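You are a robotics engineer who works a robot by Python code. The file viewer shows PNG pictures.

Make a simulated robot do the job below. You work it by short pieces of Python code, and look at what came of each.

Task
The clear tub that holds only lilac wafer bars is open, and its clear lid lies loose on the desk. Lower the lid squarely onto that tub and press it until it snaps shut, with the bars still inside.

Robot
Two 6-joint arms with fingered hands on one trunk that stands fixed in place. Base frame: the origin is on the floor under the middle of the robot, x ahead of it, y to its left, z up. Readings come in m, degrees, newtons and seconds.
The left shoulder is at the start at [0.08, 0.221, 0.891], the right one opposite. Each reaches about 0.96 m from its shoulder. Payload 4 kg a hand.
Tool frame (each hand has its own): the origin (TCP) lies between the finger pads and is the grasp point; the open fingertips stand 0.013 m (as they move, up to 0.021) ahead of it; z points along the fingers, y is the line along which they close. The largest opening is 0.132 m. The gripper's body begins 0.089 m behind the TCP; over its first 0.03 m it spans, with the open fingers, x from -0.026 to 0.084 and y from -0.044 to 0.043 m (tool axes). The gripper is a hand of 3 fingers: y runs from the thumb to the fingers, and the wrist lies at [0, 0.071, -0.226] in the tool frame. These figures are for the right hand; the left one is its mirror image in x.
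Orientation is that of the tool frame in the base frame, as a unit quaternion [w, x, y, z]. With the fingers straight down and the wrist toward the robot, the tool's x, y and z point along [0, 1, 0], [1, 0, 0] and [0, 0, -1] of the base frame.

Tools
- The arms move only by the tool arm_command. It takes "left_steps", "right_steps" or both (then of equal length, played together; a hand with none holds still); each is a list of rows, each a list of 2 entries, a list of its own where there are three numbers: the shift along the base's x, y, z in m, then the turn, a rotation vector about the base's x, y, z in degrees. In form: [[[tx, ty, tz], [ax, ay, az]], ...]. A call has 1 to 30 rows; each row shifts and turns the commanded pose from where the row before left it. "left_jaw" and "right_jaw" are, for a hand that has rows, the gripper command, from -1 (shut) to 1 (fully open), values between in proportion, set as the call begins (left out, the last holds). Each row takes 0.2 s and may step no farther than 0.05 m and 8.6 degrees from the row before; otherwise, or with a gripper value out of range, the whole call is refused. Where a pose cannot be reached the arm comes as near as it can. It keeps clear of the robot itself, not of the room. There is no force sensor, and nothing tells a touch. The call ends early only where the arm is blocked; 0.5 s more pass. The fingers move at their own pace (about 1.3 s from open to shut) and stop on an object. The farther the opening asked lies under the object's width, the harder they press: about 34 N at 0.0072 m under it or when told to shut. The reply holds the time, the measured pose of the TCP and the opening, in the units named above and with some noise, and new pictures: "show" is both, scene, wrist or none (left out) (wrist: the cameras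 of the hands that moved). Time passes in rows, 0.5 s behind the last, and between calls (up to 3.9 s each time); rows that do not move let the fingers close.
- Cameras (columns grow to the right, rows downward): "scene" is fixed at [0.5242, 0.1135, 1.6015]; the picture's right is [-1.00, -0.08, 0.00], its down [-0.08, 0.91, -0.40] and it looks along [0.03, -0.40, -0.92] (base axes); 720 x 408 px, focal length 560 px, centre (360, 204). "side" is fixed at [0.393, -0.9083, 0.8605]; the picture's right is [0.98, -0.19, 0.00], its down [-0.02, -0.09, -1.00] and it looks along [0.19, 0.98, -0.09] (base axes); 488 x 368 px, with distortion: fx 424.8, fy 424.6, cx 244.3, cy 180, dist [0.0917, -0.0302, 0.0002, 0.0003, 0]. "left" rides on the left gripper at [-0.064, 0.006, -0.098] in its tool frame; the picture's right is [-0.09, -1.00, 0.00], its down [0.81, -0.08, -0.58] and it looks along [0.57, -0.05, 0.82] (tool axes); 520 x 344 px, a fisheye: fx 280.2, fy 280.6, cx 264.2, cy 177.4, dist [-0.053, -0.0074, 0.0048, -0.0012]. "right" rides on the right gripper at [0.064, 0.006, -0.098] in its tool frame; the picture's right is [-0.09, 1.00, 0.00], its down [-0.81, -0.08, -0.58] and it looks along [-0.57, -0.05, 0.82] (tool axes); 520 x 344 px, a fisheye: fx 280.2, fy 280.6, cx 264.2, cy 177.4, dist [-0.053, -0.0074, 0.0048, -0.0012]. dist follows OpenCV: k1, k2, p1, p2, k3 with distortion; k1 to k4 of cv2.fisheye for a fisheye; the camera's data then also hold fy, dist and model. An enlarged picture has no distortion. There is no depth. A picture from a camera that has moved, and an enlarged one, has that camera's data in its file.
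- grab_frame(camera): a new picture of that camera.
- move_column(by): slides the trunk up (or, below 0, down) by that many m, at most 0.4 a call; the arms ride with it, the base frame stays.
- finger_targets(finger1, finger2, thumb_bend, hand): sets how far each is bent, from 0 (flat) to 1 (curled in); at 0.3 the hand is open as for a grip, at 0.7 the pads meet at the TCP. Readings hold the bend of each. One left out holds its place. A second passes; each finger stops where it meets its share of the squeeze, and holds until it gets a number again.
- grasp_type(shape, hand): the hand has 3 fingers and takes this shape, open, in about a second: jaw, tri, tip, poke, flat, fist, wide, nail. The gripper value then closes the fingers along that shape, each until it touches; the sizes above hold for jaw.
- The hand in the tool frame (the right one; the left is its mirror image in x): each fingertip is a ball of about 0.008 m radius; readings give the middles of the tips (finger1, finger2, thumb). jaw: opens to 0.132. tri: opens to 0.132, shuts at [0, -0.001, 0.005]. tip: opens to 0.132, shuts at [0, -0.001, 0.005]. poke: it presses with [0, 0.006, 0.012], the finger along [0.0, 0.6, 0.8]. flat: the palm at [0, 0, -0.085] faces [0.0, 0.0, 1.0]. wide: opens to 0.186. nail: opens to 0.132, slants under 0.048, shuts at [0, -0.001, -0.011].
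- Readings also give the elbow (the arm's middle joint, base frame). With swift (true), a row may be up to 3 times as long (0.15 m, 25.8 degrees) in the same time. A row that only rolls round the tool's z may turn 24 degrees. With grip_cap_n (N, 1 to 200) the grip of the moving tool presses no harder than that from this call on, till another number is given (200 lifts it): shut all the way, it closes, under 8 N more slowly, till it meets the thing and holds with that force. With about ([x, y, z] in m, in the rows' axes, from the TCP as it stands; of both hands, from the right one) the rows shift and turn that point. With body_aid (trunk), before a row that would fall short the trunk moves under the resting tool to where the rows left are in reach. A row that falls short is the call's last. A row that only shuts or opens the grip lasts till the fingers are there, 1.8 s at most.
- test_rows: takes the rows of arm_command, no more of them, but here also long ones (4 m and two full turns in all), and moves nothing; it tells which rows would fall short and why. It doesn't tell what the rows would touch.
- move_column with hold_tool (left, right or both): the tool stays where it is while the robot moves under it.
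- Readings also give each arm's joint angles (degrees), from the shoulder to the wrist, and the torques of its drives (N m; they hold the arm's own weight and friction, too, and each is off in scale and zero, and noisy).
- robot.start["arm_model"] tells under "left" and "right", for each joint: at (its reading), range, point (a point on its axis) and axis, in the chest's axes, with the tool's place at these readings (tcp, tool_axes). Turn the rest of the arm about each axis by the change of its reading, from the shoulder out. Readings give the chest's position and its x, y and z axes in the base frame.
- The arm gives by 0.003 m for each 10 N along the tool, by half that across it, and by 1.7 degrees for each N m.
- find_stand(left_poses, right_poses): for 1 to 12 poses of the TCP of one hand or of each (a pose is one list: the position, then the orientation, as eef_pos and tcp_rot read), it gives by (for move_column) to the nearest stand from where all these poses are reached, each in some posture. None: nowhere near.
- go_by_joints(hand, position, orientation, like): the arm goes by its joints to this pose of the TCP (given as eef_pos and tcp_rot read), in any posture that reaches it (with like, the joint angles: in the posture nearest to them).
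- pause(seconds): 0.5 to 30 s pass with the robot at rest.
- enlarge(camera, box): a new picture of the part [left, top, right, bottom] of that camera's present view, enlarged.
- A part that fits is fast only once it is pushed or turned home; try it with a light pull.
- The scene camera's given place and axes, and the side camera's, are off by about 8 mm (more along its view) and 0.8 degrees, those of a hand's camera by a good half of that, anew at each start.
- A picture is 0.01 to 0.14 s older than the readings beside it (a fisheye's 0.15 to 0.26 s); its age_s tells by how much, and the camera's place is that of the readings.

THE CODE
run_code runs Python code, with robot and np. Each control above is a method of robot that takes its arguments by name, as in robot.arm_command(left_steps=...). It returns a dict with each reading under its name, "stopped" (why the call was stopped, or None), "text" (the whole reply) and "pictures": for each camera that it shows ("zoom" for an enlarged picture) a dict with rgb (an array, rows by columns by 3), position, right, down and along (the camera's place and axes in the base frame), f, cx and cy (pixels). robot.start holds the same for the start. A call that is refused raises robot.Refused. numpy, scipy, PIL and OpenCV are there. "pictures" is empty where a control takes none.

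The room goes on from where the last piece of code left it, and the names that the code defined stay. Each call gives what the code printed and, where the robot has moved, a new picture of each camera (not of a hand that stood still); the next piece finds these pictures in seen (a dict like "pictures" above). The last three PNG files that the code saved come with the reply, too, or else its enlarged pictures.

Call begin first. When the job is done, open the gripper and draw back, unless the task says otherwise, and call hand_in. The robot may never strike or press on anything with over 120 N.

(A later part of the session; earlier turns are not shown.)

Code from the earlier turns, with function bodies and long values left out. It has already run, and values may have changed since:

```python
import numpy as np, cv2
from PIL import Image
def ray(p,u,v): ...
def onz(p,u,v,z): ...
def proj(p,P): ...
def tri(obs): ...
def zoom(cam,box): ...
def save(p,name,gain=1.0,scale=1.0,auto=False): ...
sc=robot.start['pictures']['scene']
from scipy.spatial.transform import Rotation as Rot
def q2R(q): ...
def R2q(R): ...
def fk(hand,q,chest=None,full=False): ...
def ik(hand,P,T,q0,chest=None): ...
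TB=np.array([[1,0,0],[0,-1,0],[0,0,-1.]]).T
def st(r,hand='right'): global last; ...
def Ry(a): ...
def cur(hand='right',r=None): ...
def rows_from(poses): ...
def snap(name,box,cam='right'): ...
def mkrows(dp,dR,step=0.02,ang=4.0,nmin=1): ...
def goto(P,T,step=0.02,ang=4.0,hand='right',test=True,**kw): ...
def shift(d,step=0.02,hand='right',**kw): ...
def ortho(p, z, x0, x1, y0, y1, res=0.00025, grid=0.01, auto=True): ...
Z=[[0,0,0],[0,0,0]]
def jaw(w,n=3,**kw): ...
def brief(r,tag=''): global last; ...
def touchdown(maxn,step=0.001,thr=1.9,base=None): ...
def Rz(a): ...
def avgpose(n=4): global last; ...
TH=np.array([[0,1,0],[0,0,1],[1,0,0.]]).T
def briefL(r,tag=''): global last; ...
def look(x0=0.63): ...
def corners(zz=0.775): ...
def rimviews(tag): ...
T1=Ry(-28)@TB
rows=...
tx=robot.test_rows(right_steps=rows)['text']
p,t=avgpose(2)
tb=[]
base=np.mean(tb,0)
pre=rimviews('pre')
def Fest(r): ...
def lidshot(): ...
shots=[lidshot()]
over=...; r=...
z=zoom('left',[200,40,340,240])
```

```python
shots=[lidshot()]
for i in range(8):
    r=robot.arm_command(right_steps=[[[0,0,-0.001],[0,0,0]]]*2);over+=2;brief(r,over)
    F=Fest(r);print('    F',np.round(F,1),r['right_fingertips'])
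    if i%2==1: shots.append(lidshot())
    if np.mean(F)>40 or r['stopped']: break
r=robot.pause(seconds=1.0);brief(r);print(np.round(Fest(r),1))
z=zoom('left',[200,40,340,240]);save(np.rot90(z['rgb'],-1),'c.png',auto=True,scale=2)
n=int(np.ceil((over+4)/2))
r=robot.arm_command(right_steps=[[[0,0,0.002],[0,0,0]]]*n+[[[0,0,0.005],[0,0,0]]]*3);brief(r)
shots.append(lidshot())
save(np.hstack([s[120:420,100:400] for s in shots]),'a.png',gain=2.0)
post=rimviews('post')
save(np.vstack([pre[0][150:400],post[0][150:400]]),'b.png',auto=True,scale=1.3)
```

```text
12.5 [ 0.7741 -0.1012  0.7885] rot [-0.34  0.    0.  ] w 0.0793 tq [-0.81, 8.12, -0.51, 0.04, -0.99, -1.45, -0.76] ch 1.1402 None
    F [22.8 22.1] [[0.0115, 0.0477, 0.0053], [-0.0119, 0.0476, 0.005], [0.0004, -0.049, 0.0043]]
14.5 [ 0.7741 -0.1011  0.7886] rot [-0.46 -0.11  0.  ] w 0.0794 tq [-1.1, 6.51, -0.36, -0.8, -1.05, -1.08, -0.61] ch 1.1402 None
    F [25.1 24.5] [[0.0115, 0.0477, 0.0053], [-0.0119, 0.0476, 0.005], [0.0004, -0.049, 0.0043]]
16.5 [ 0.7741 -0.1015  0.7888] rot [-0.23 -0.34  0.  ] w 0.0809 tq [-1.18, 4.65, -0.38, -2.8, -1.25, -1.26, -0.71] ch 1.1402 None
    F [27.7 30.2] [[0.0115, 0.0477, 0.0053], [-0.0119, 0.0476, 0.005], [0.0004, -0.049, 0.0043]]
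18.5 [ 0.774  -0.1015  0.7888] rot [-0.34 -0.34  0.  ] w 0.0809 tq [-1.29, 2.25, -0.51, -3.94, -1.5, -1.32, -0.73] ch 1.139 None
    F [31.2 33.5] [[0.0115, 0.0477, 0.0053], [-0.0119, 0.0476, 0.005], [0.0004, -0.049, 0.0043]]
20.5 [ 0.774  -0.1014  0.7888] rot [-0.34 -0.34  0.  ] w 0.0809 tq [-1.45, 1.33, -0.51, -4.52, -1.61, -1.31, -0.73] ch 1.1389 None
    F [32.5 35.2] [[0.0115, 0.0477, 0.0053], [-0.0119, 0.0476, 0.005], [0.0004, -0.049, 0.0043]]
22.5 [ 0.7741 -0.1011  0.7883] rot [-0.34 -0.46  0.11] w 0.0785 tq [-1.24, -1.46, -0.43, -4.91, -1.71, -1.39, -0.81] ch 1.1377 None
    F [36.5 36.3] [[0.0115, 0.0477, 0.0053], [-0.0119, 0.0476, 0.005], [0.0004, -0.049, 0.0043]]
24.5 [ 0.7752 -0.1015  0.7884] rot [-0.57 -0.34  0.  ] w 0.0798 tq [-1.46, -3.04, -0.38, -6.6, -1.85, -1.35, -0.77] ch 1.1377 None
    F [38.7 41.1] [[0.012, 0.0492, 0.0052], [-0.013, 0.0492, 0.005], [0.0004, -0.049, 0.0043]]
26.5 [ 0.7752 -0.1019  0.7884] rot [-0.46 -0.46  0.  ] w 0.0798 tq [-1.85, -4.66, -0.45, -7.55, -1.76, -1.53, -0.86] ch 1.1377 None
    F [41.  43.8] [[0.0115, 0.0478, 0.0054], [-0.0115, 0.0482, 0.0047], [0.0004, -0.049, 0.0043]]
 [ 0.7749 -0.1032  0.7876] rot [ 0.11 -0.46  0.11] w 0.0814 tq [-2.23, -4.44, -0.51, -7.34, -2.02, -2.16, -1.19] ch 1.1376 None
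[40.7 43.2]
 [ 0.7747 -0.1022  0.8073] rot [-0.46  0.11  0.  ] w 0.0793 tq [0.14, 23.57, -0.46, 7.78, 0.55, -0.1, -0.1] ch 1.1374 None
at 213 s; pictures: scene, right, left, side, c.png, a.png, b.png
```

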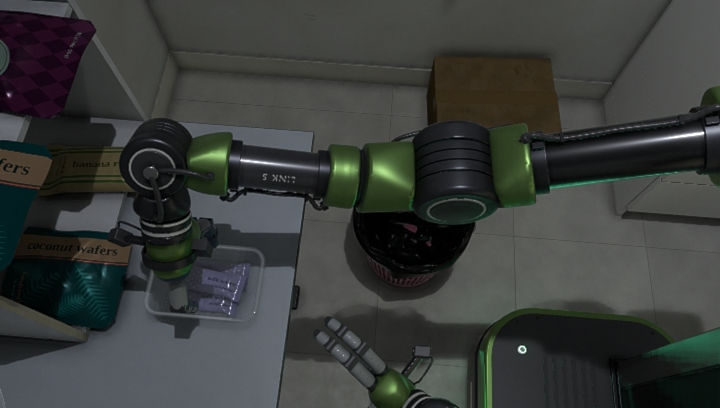

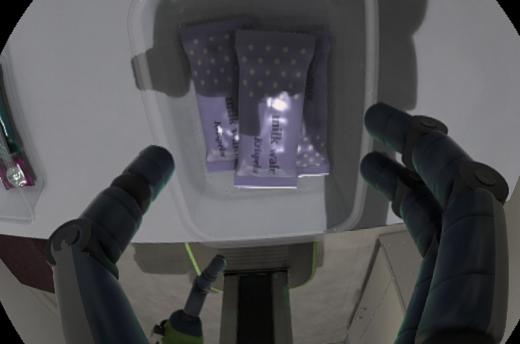

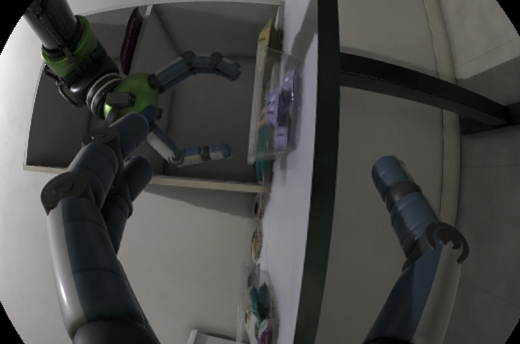

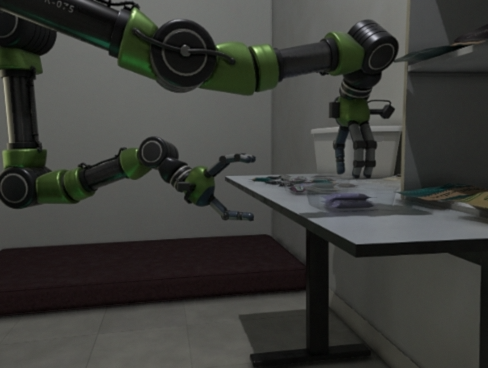

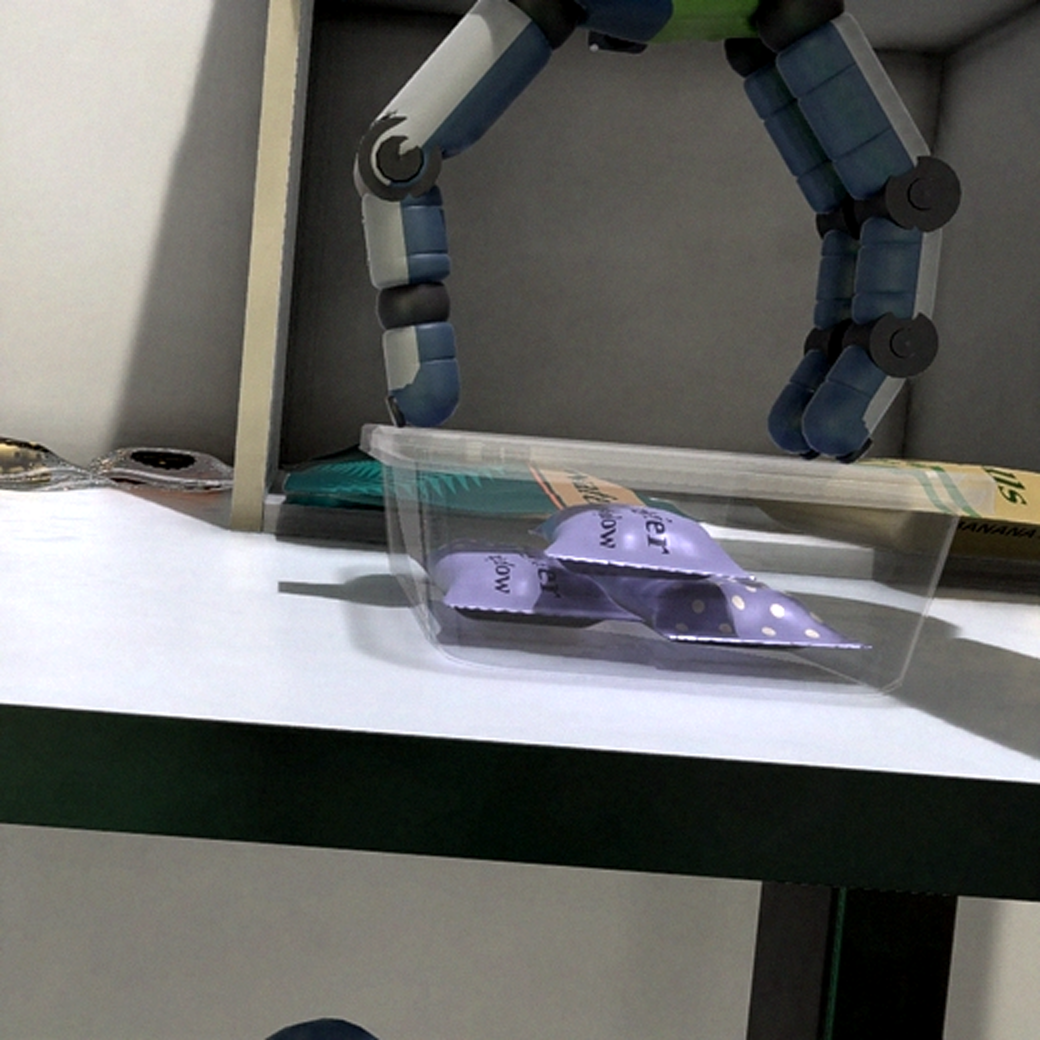

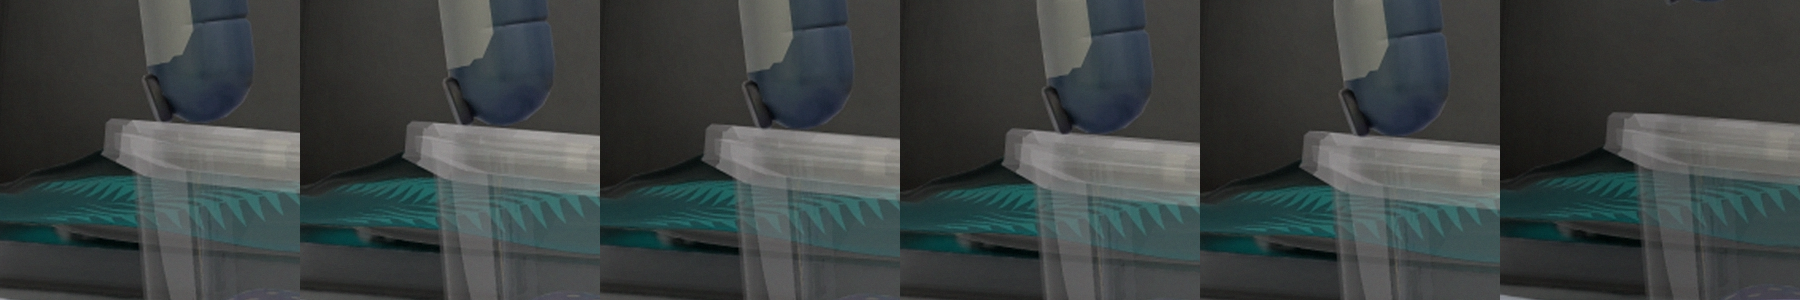

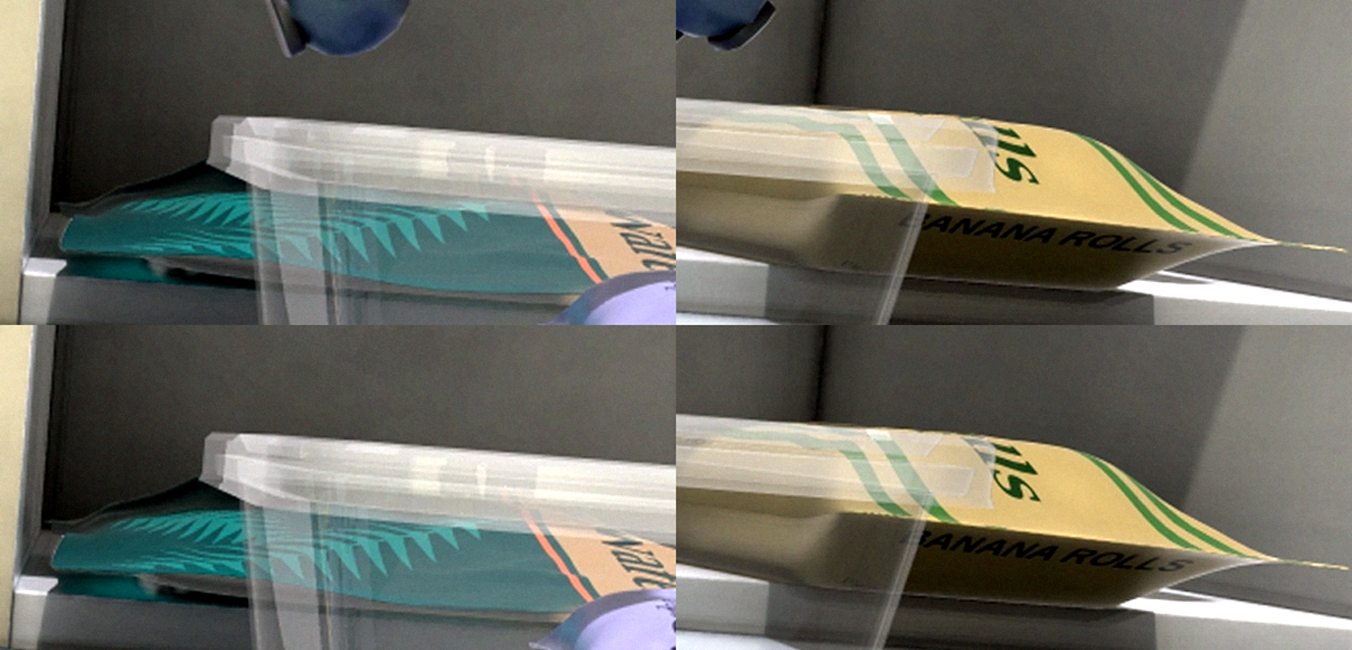

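```python
r=robot.arm_command(right_steps=[Z]*4,right_jaw=1.0);brief(r)
p,t=avgpose(2)
r=robot.arm_command(right_steps=mkrows(np.array([0.774,-0.102,0.7845])-p,TB@t.T,0.004));brief(r)
def nearend():
    z=zoom('scene',[222,240,282,330]); 
    return ortho(z,0.775,0.675,0.735,-0.175,-0.03,res=0.000125)
def lv():
    z=zoom('left',[215,40,315,180]);return np.rot90(z['rgb'],-1)
n0=nearend();l0=lv()
r=robot.arm_command(right_steps=[[[0,0.001,0],[0,0,0]]]*12);brief(r)
n1=nearend();l1=lv()
Image.fromarray(np.vstack([n0,n1])).save('b.png')
save(np.vstack([l0[130:400],l1[130:400]]),'a.png',auto=True,scale=2)
```

```text
[ 0.7747 -0.1023  0.807 ] rot [-0.46  0.11  0.  ] w 0.132 tq [-0.01, 23.9, -0.48, 7.7, 0.52, -0.14, -0.1] ch 1.1374 None
 [ 0.7745 -0.1023  0.7839] rot [-0.11  0.46  0.  ] w 0.132 tq [-0.22, 23.63, -0.45, 7.46, 0.46, -0.2, -0.14] ch 1.1374 None
 [ 0.774  -0.0892  0.7839] rot [0.   0.34 0.  ] w 0.132 tq [-0.01, 24.38, -0.58, 7.36, 0.56, -0.23, -0.17] ch 1.1374 None
at 220 s; pictures: scene, right, side, b.png, a.png
```

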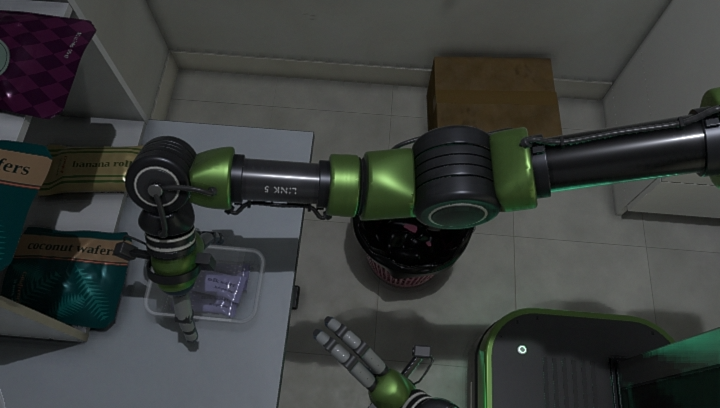

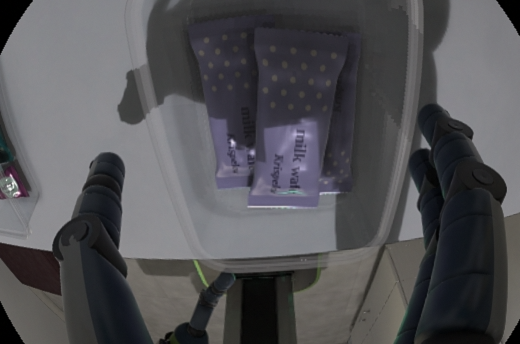

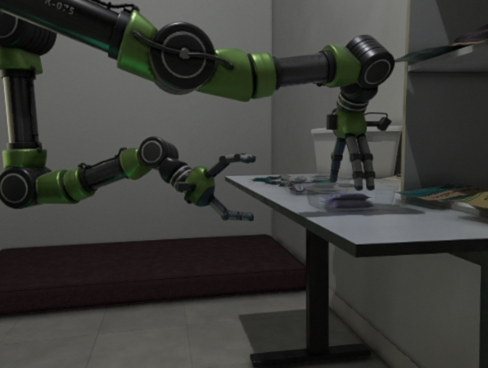

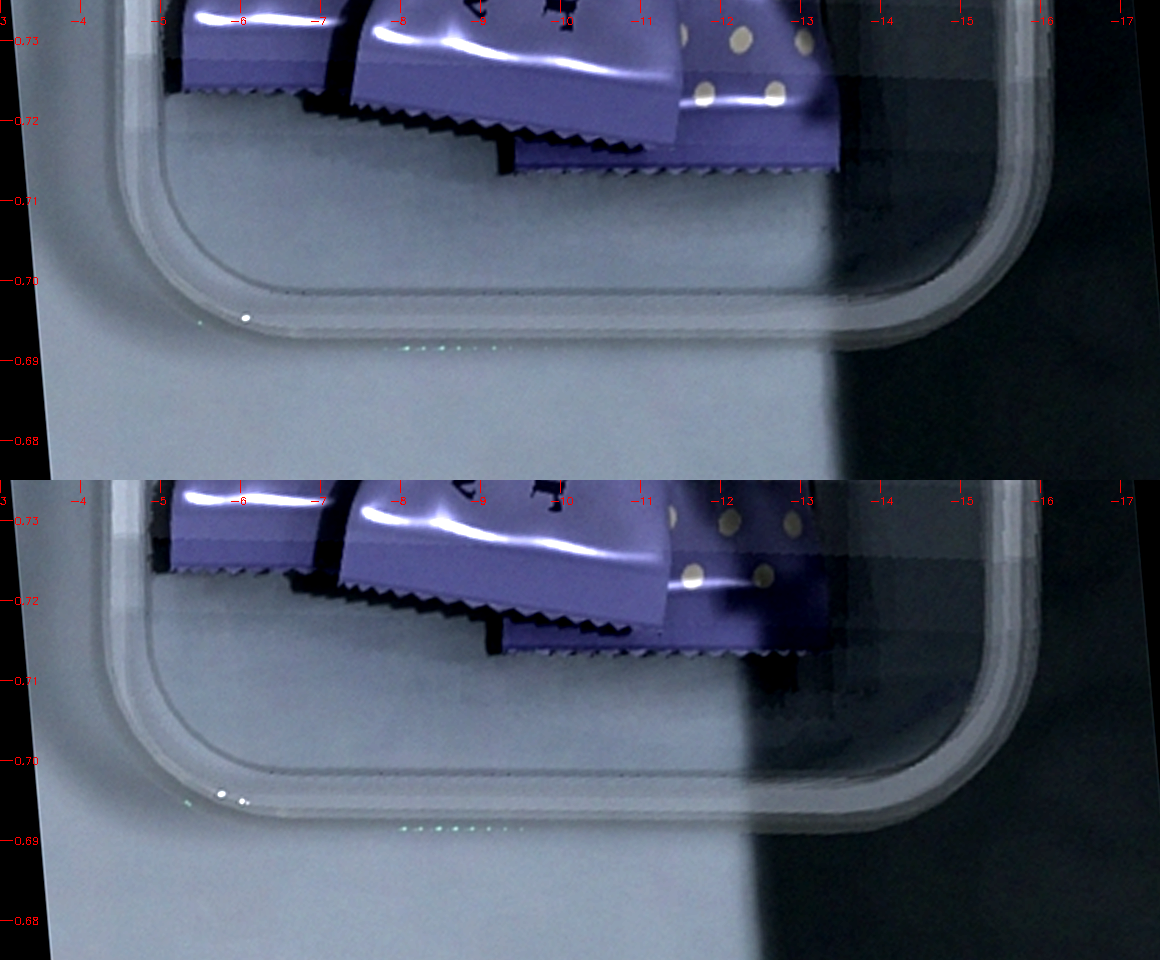

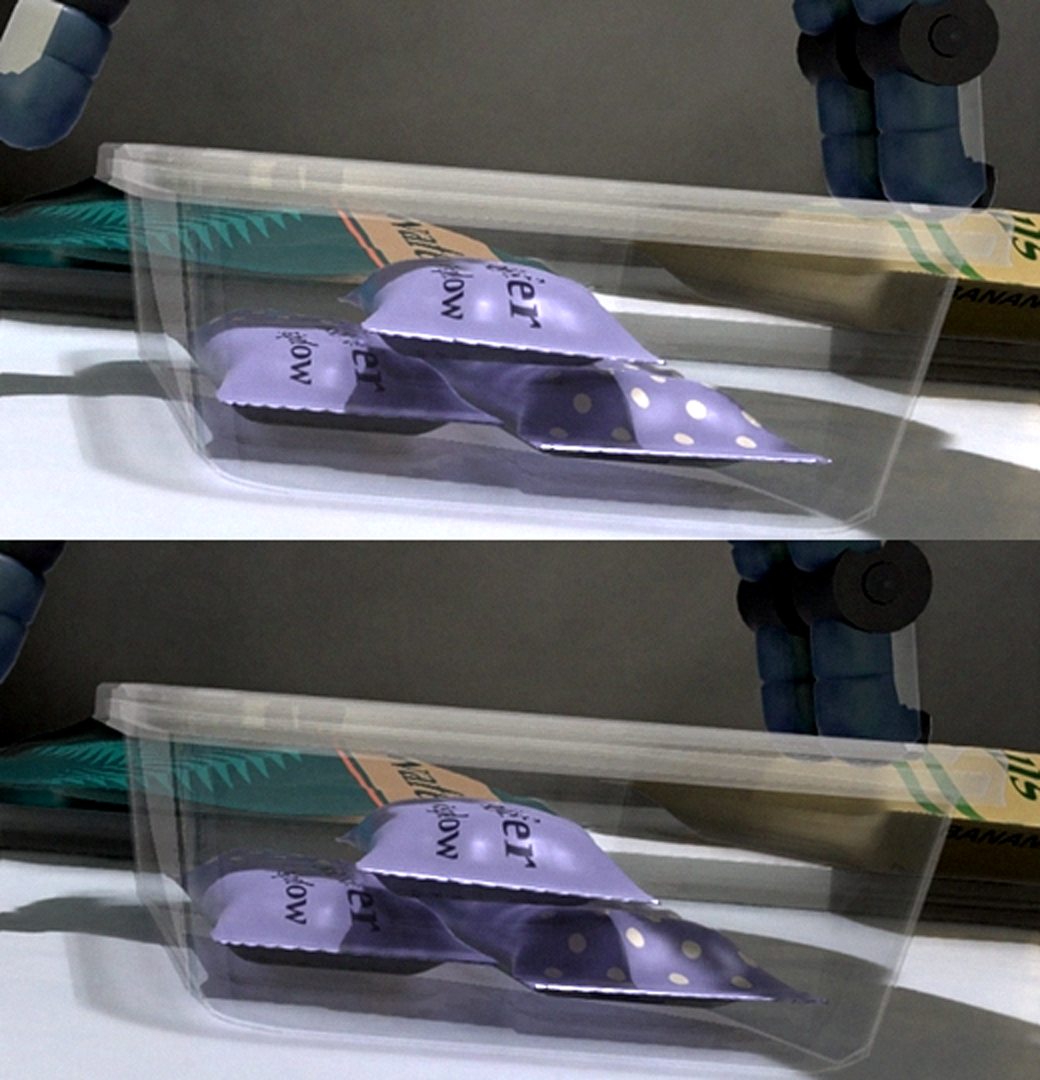

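```python
r=robot.arm_command(right_steps=[[[0,-0.002,0],[0,0,0]]]*6+[[[0,0,-0.001],[0,0,0]]]*2);brief(r)
r=robot.arm_command(right_steps=[[[0,-0.001,0],[0,0,0]]]*5);brief(r)
n0=nearend();l0=lidshot()
r=robot.arm_command(right_steps=[[[0,-0.001,0],[0,0,0]]]*7);brief(r)
n1=nearend();l1=lidshot()
Image.fromarray(np.vstack([n0,n1])).save('b.png')
save(np.hstack([l0[100:420,50:400],l1[100:420,50:400]]),'a.png',auto=True,scale=2)
```

```text
[ 0.7734 -0.1021  0.7817] rot [0.   0.34 0.  ] w 0.132 tq [0.01, 23.66, -0.41, 8.14, 0.55, -0.03, -0.06] ch 1.1374 None
 [ 0.7731 -0.1083  0.7824] rot [0.   0.34 0.  ] w 0.132 tq [0.4, 24.4, -0.4, 7.52, 0.55, -0.11, -0.14] ch 1.1374 None
 [ 0.7729 -0.114   0.7814] rot [0.11 0.34 0.  ] w 0.132 tq [0.55, 23.49, -0.39, 7.9, 0.48, 0.0, -0.13] ch 1.1374 None
at 224 s; pictures: scene, right, side, b.png, a.png
```

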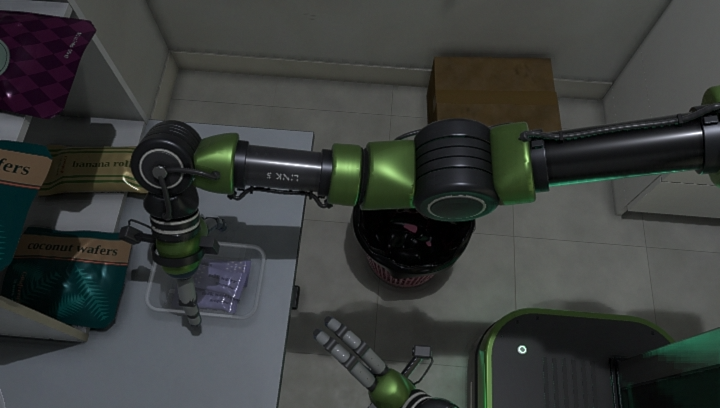

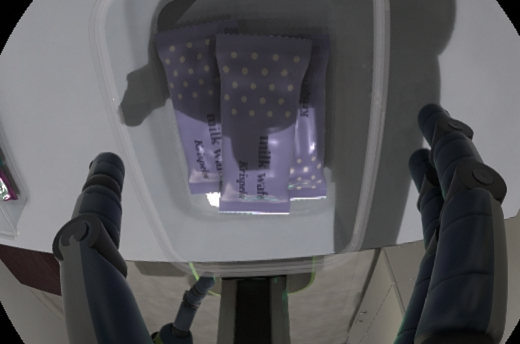

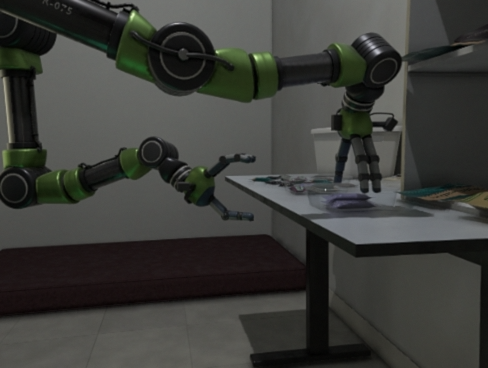

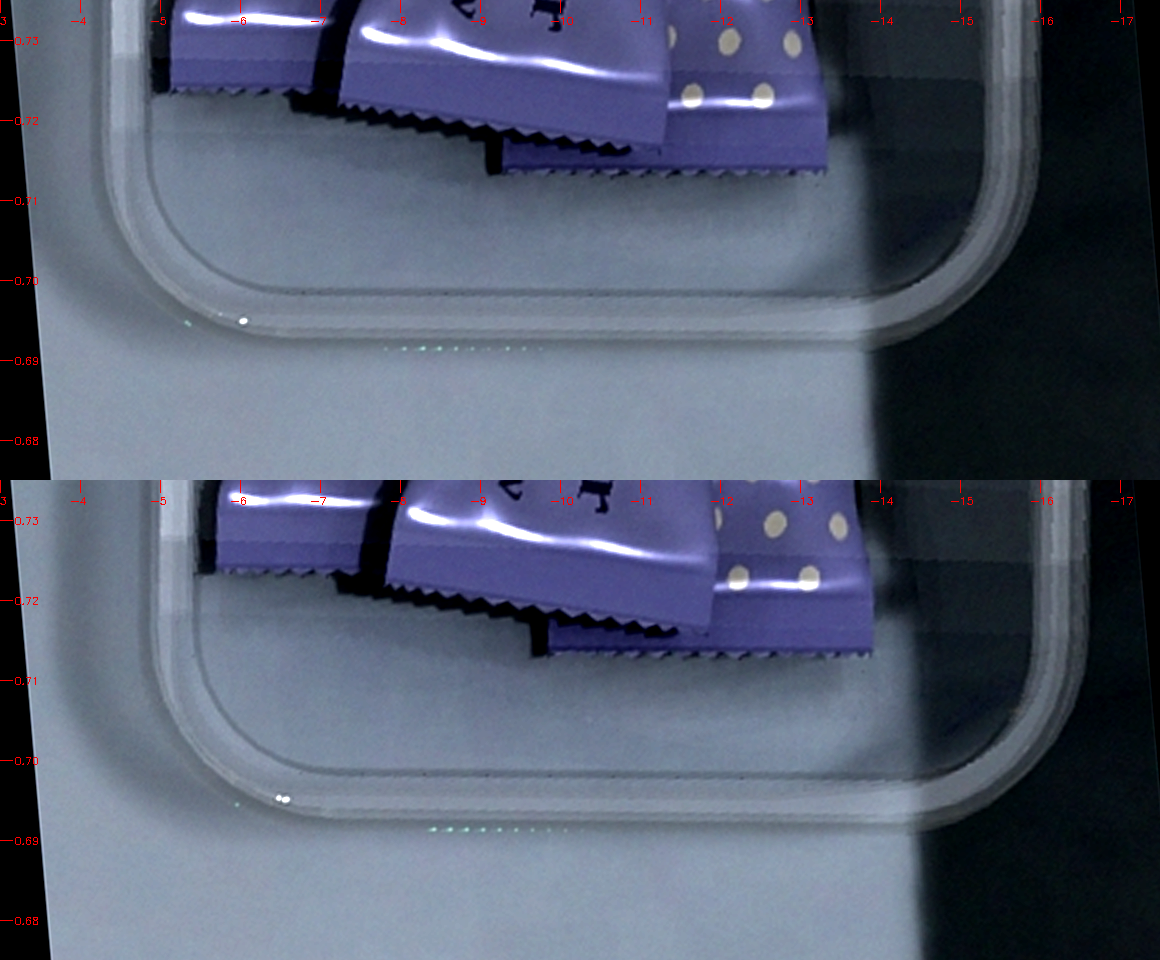

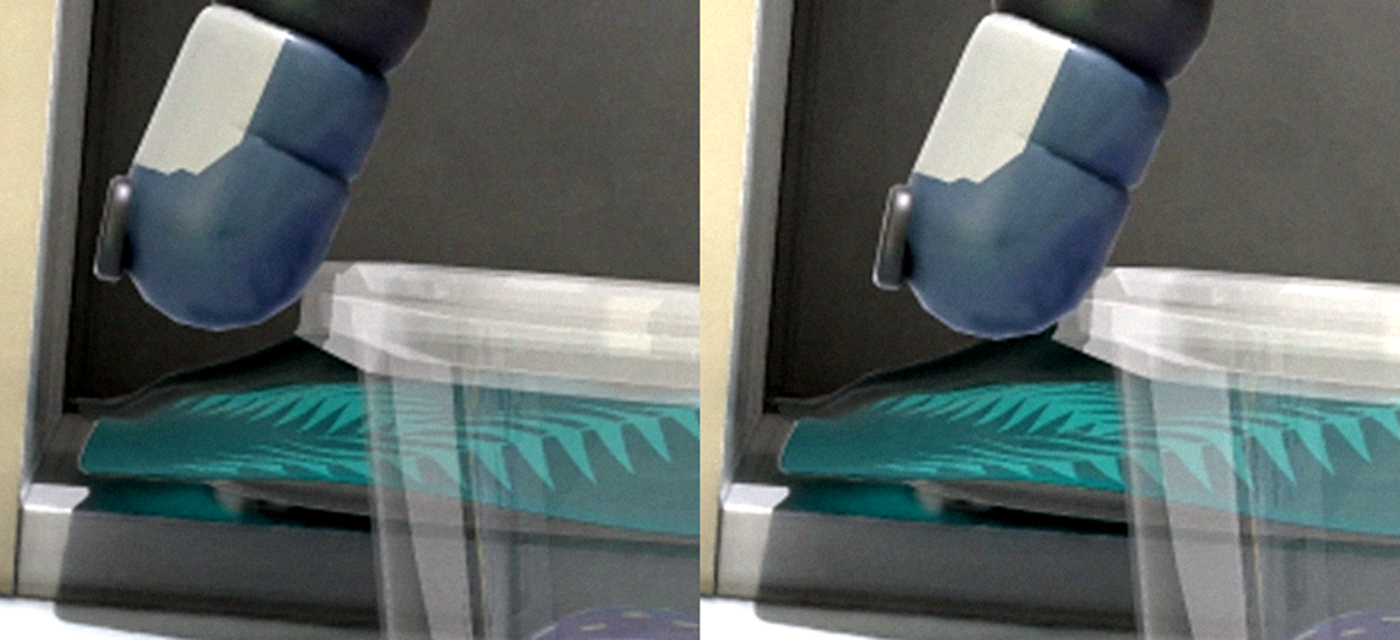

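```python
p,t=cur()
Tg=Rot.from_rotvec([np.radians(-0.6),0,0]).as_matrix()@TB
r=robot.arm_command(right_steps=mkrows(np.array([0.7745,-0.1050,0.7808])-p,Tg@t.T,0.003));brief(r)
r=robot.arm_command(right_steps=[Z]*2,right_jaw=0.88,grip_cap_n=5)
r=robot.arm_command(right_steps=[Z]*5,right_jaw=0.62,grip_cap_n=5);brief(r);print(r['right_fingertips'])
def lv2():
    z=zoom('left',[205,30,325,190]);return np.rot90(z['rgb'],-1)
def sv():
    return zoom('side',[300,170,406,220])['rgb']
a0=lv2();s0=sv()
r=robot.arm_command(right_steps=[[[0,0,0.0015],[0,0,0]]]*3);brief(r)
a1=lv2();s1=sv()
r=robot.arm_command(right_steps=[[[0,0,-0.0015],[0,0,0]]]*3);brief(r)
r=robot.arm_command(right_steps=[Z]*3,right_jaw=1.0);brief(r)
save(np.vstack([a0[130:420],a1[130:420]]),'a.png',auto=True,scale=2)
save(np.vstack([s0[80:300],s1[80:300]]),'b.png',gain=2.5,scale=2)
```

```text
[ 0.775  -0.1047  0.7817] rot [-0.46 -0.11  0.  ] w 0.132 tq [-0.27, 24.2, -0.48, 7.5, 0.48, -0.22, -0.08] ch 1.1374 None
 [ 0.775  -0.1048  0.782 ] rot [-0.46 -0.11  0.  ] w 0.1133 tq [0.17, 23.45, -0.48, 7.43, 0.47, -0.11, -0.11] ch 1.1374 None
[[0.0115, 0.0662, 0.0051], [-0.0123, 0.0655, 0.0053], [-0.0003, -0.0641, 0.0043]]
 [ 0.7739 -0.1053  0.7853] rot [-0.46 -0.11 -0.11] w 0.1132 tq [0.16, 24.05, -0.47, 8.27, 0.61, -0.05, -0.06] ch 1.1374 None
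 [ 0.7733 -0.1053  0.7812] rot [-0.46 -0.11  0.  ] w 0.1132 tq [0.28, 22.18, -0.48, 7.02, 0.44, 0.16, 0.01] ch 1.1375 None
 [ 0.7741 -0.106   0.7811] rot [-0.46 -0.11  0.  ] w 0.1304 tq [-0.04, 24.15, -0.42, 7.74, 0.54, -0.12, -0.1] ch 1.1374 None
at 233 s; pictures: scene, right, side, a.png, b.png
```

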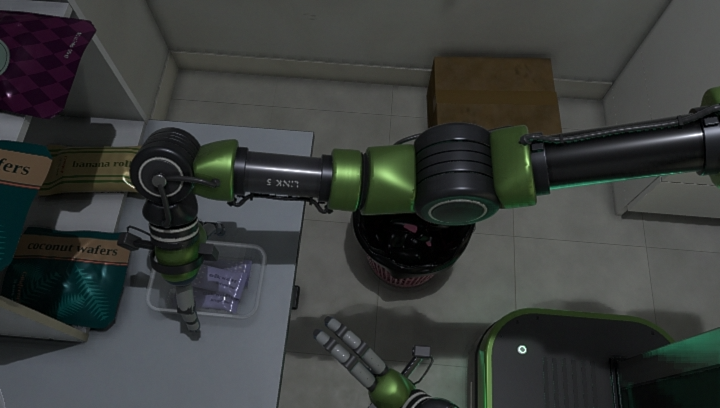

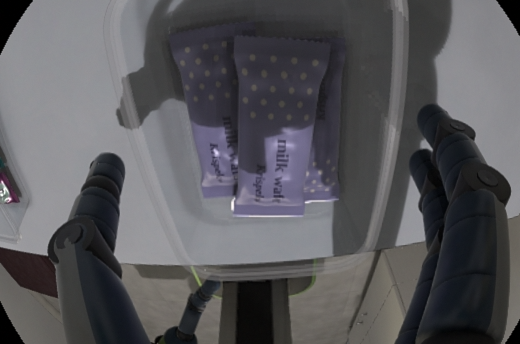

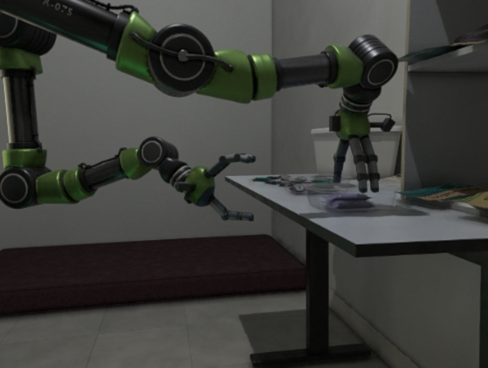

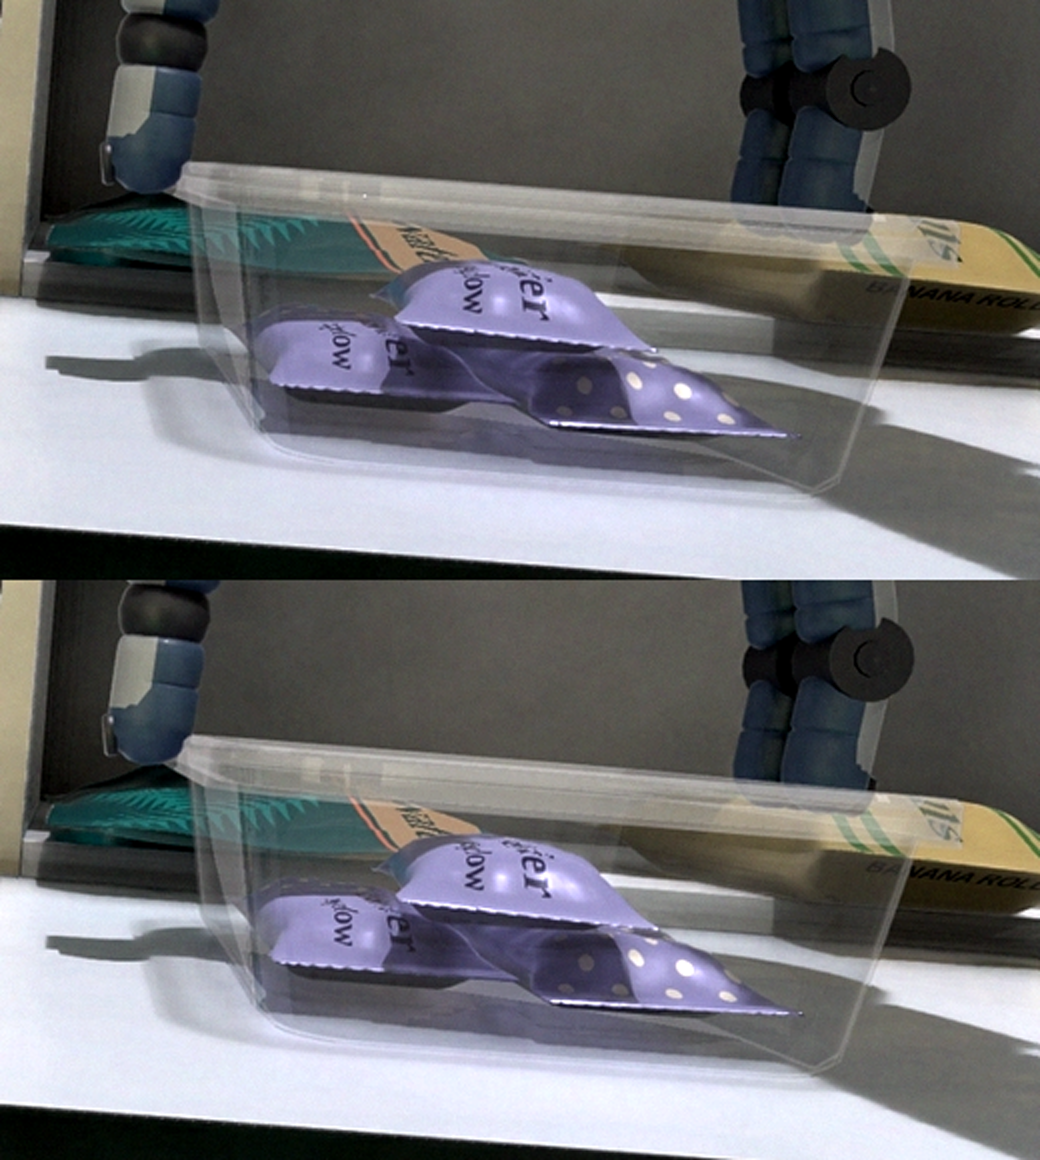

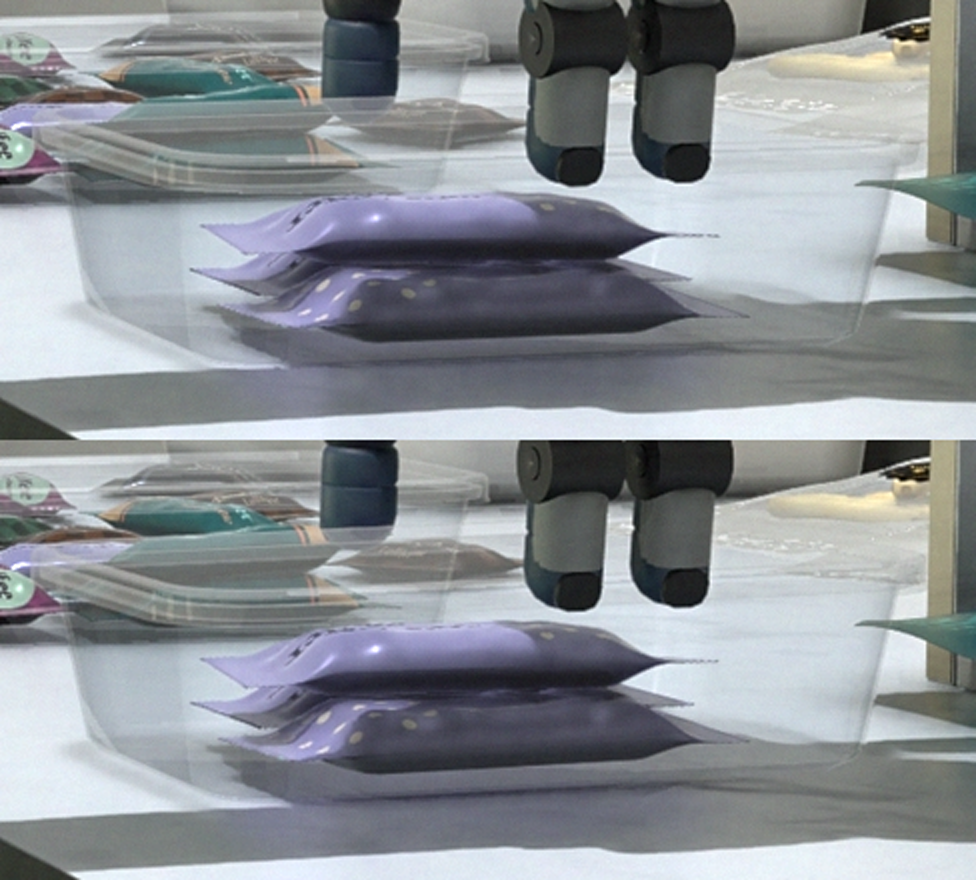

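```python
r=robot.arm_command(right_steps=[[[0,0,0.005],[0,0,0]]]*6,grip_cap_n=200);brief(r)
r=goto([0.755,-0.102,0.855],Ry(-22)@TB,step=0.012,ang=3)
robot.pause(seconds=0.5)
z=snap('T4',[150,0,390,250]);Image.fromarray(ortho(z,0.773,0.67,0.88,-0.18,-0.03,res=0.0002)).save('c.png')
r=goto([0.63,-0.30,0.93],Ry(-48)@TB,step=0.02,ang=3)
p,t=cur('left')
rowsL=mkrows(np.array([0.52,0.2,0.76])-p,Ry(10)@TH@t.T,0.02,4)
tx=robot.test_rows(left_steps=rowsL)['text'];print(tx)
if 'every row' in tx:
    r=robot.arm_command(left_steps=rowsL,left_jaw=1.0);briefL(r)
r=robot.pause(seconds=1.5);last=r
z=snap('s2',[270,160,430,235],'side');save(z,'a.png',gain=2.5,scale=2)
f=robot.grab_frame(camera='scene')['pictures']['scene']
save(np.vstack([sc['rgb'][:,:360],]).copy(),'tmp.png')
save(np.hstack([sc['rgb'][:,:360],f['rgb'][:,:360]]),'b.png',gain=1.8,scale=1.8)
Image.open('c.png').save('c2.png')
```

```text
[ 0.773  -0.1059  0.811 ] rot [-0.46 -0.11 -0.11] w 0.1304 tq [0.02, 24.27, -0.42, 7.47, 0.53, -0.09, -0.08] ch 1.1374 None
t 237.0 stopped None right [ 0.7571 -0.1012  0.8556] [0.004 0.981 0.003 0.192] w 0.1304 q [-4.9, 44.7, 0.0, 81.0, -142.0, 97.9, -78.5] chest z 1.1374
t 240.6 stopped None right [ 0.6299 -0.3     0.9291] [-0.002  0.913  0.     0.408] w 0.1304 q [21.6, 24.7, 0.0, 122.6, -122.7, 105.6, -91.8] chest z 1.1373
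every row is in reach
left fingertips at the last pose, as now bent (base frame): [[0.536, 0.186, 0.819], [0.536, 0.21, 0.819], [0.514, 0.198, 0.698]]
 [0.52   0.1982 0.7618] rot [-0.   10.21  0.11] w 0.1321 tq [0.03, 2.23, 0.05, 5.55, -0.07, 0.76, 0.14] ch 1.1373 None
at 245 s; pictures: scene, right, left, side, tmp.png, b.png, c2.png
```

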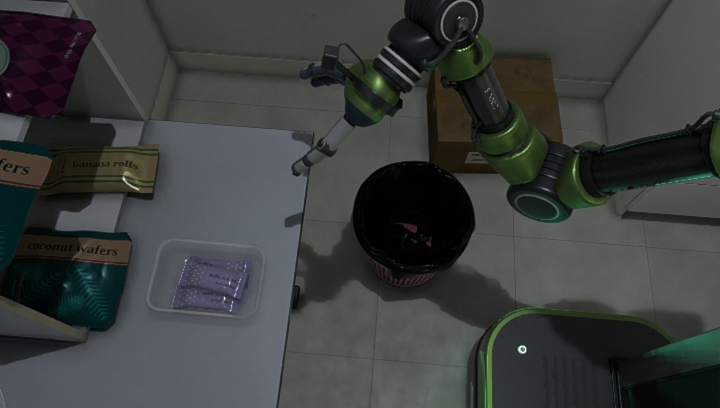

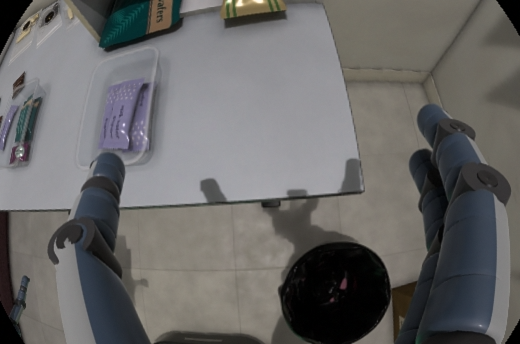

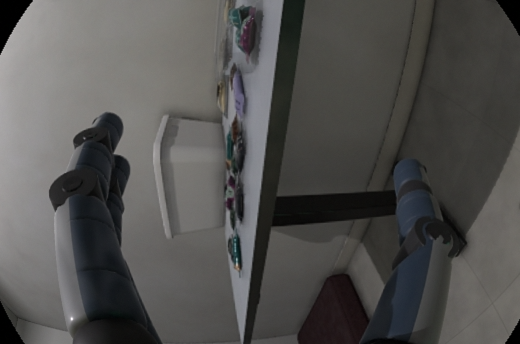

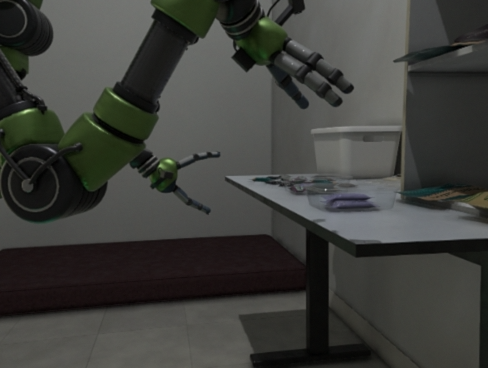

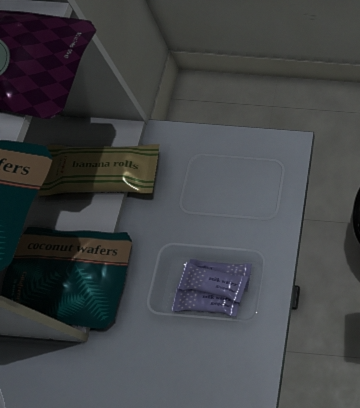

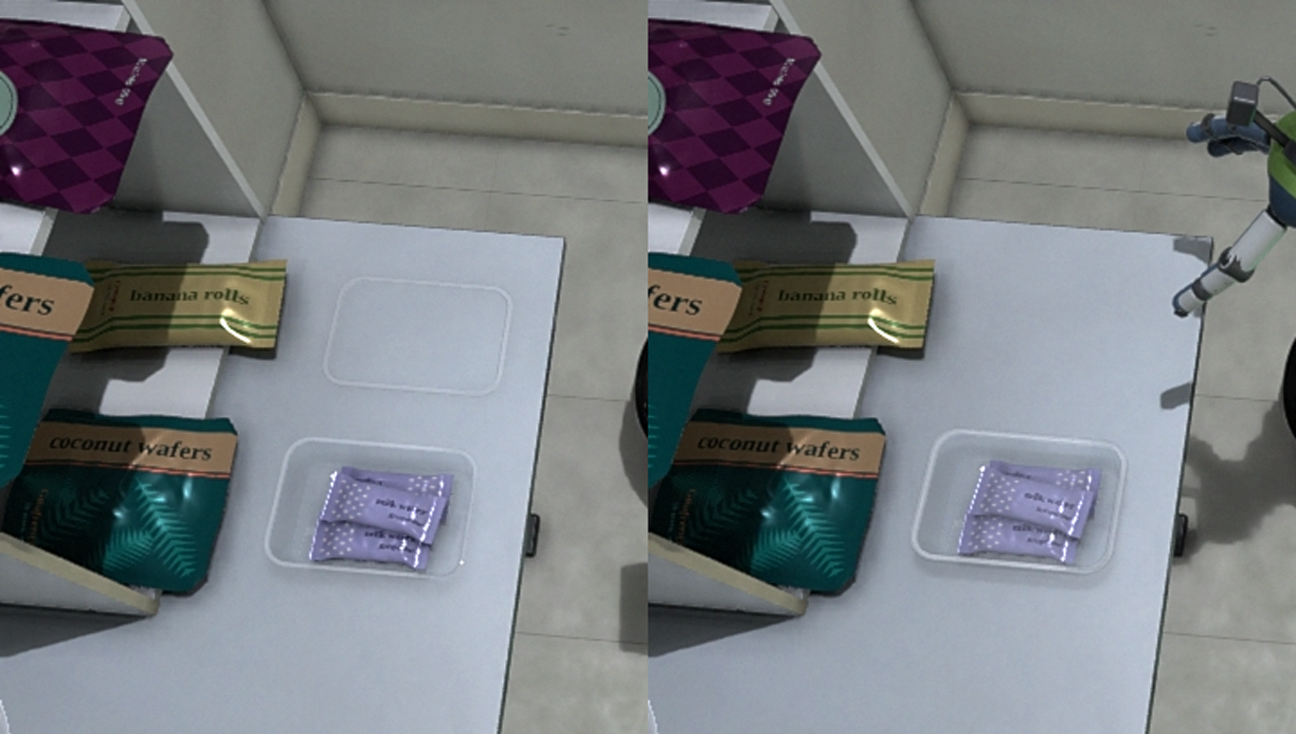

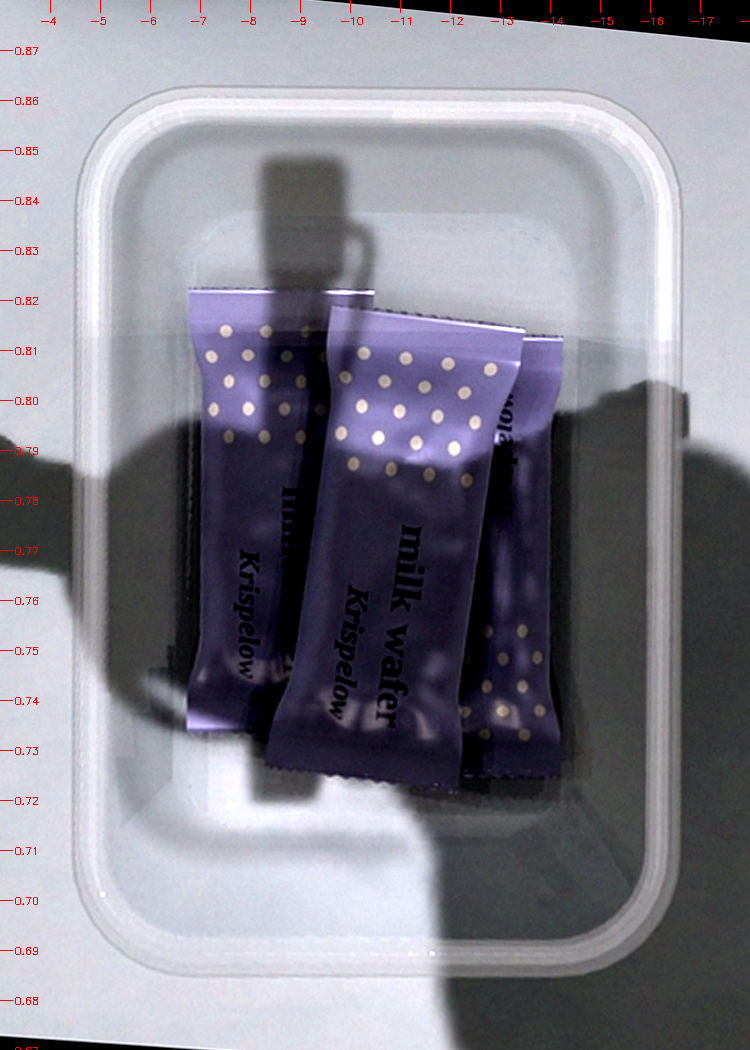

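Request:
hand_in()

```text
Handed in.
```

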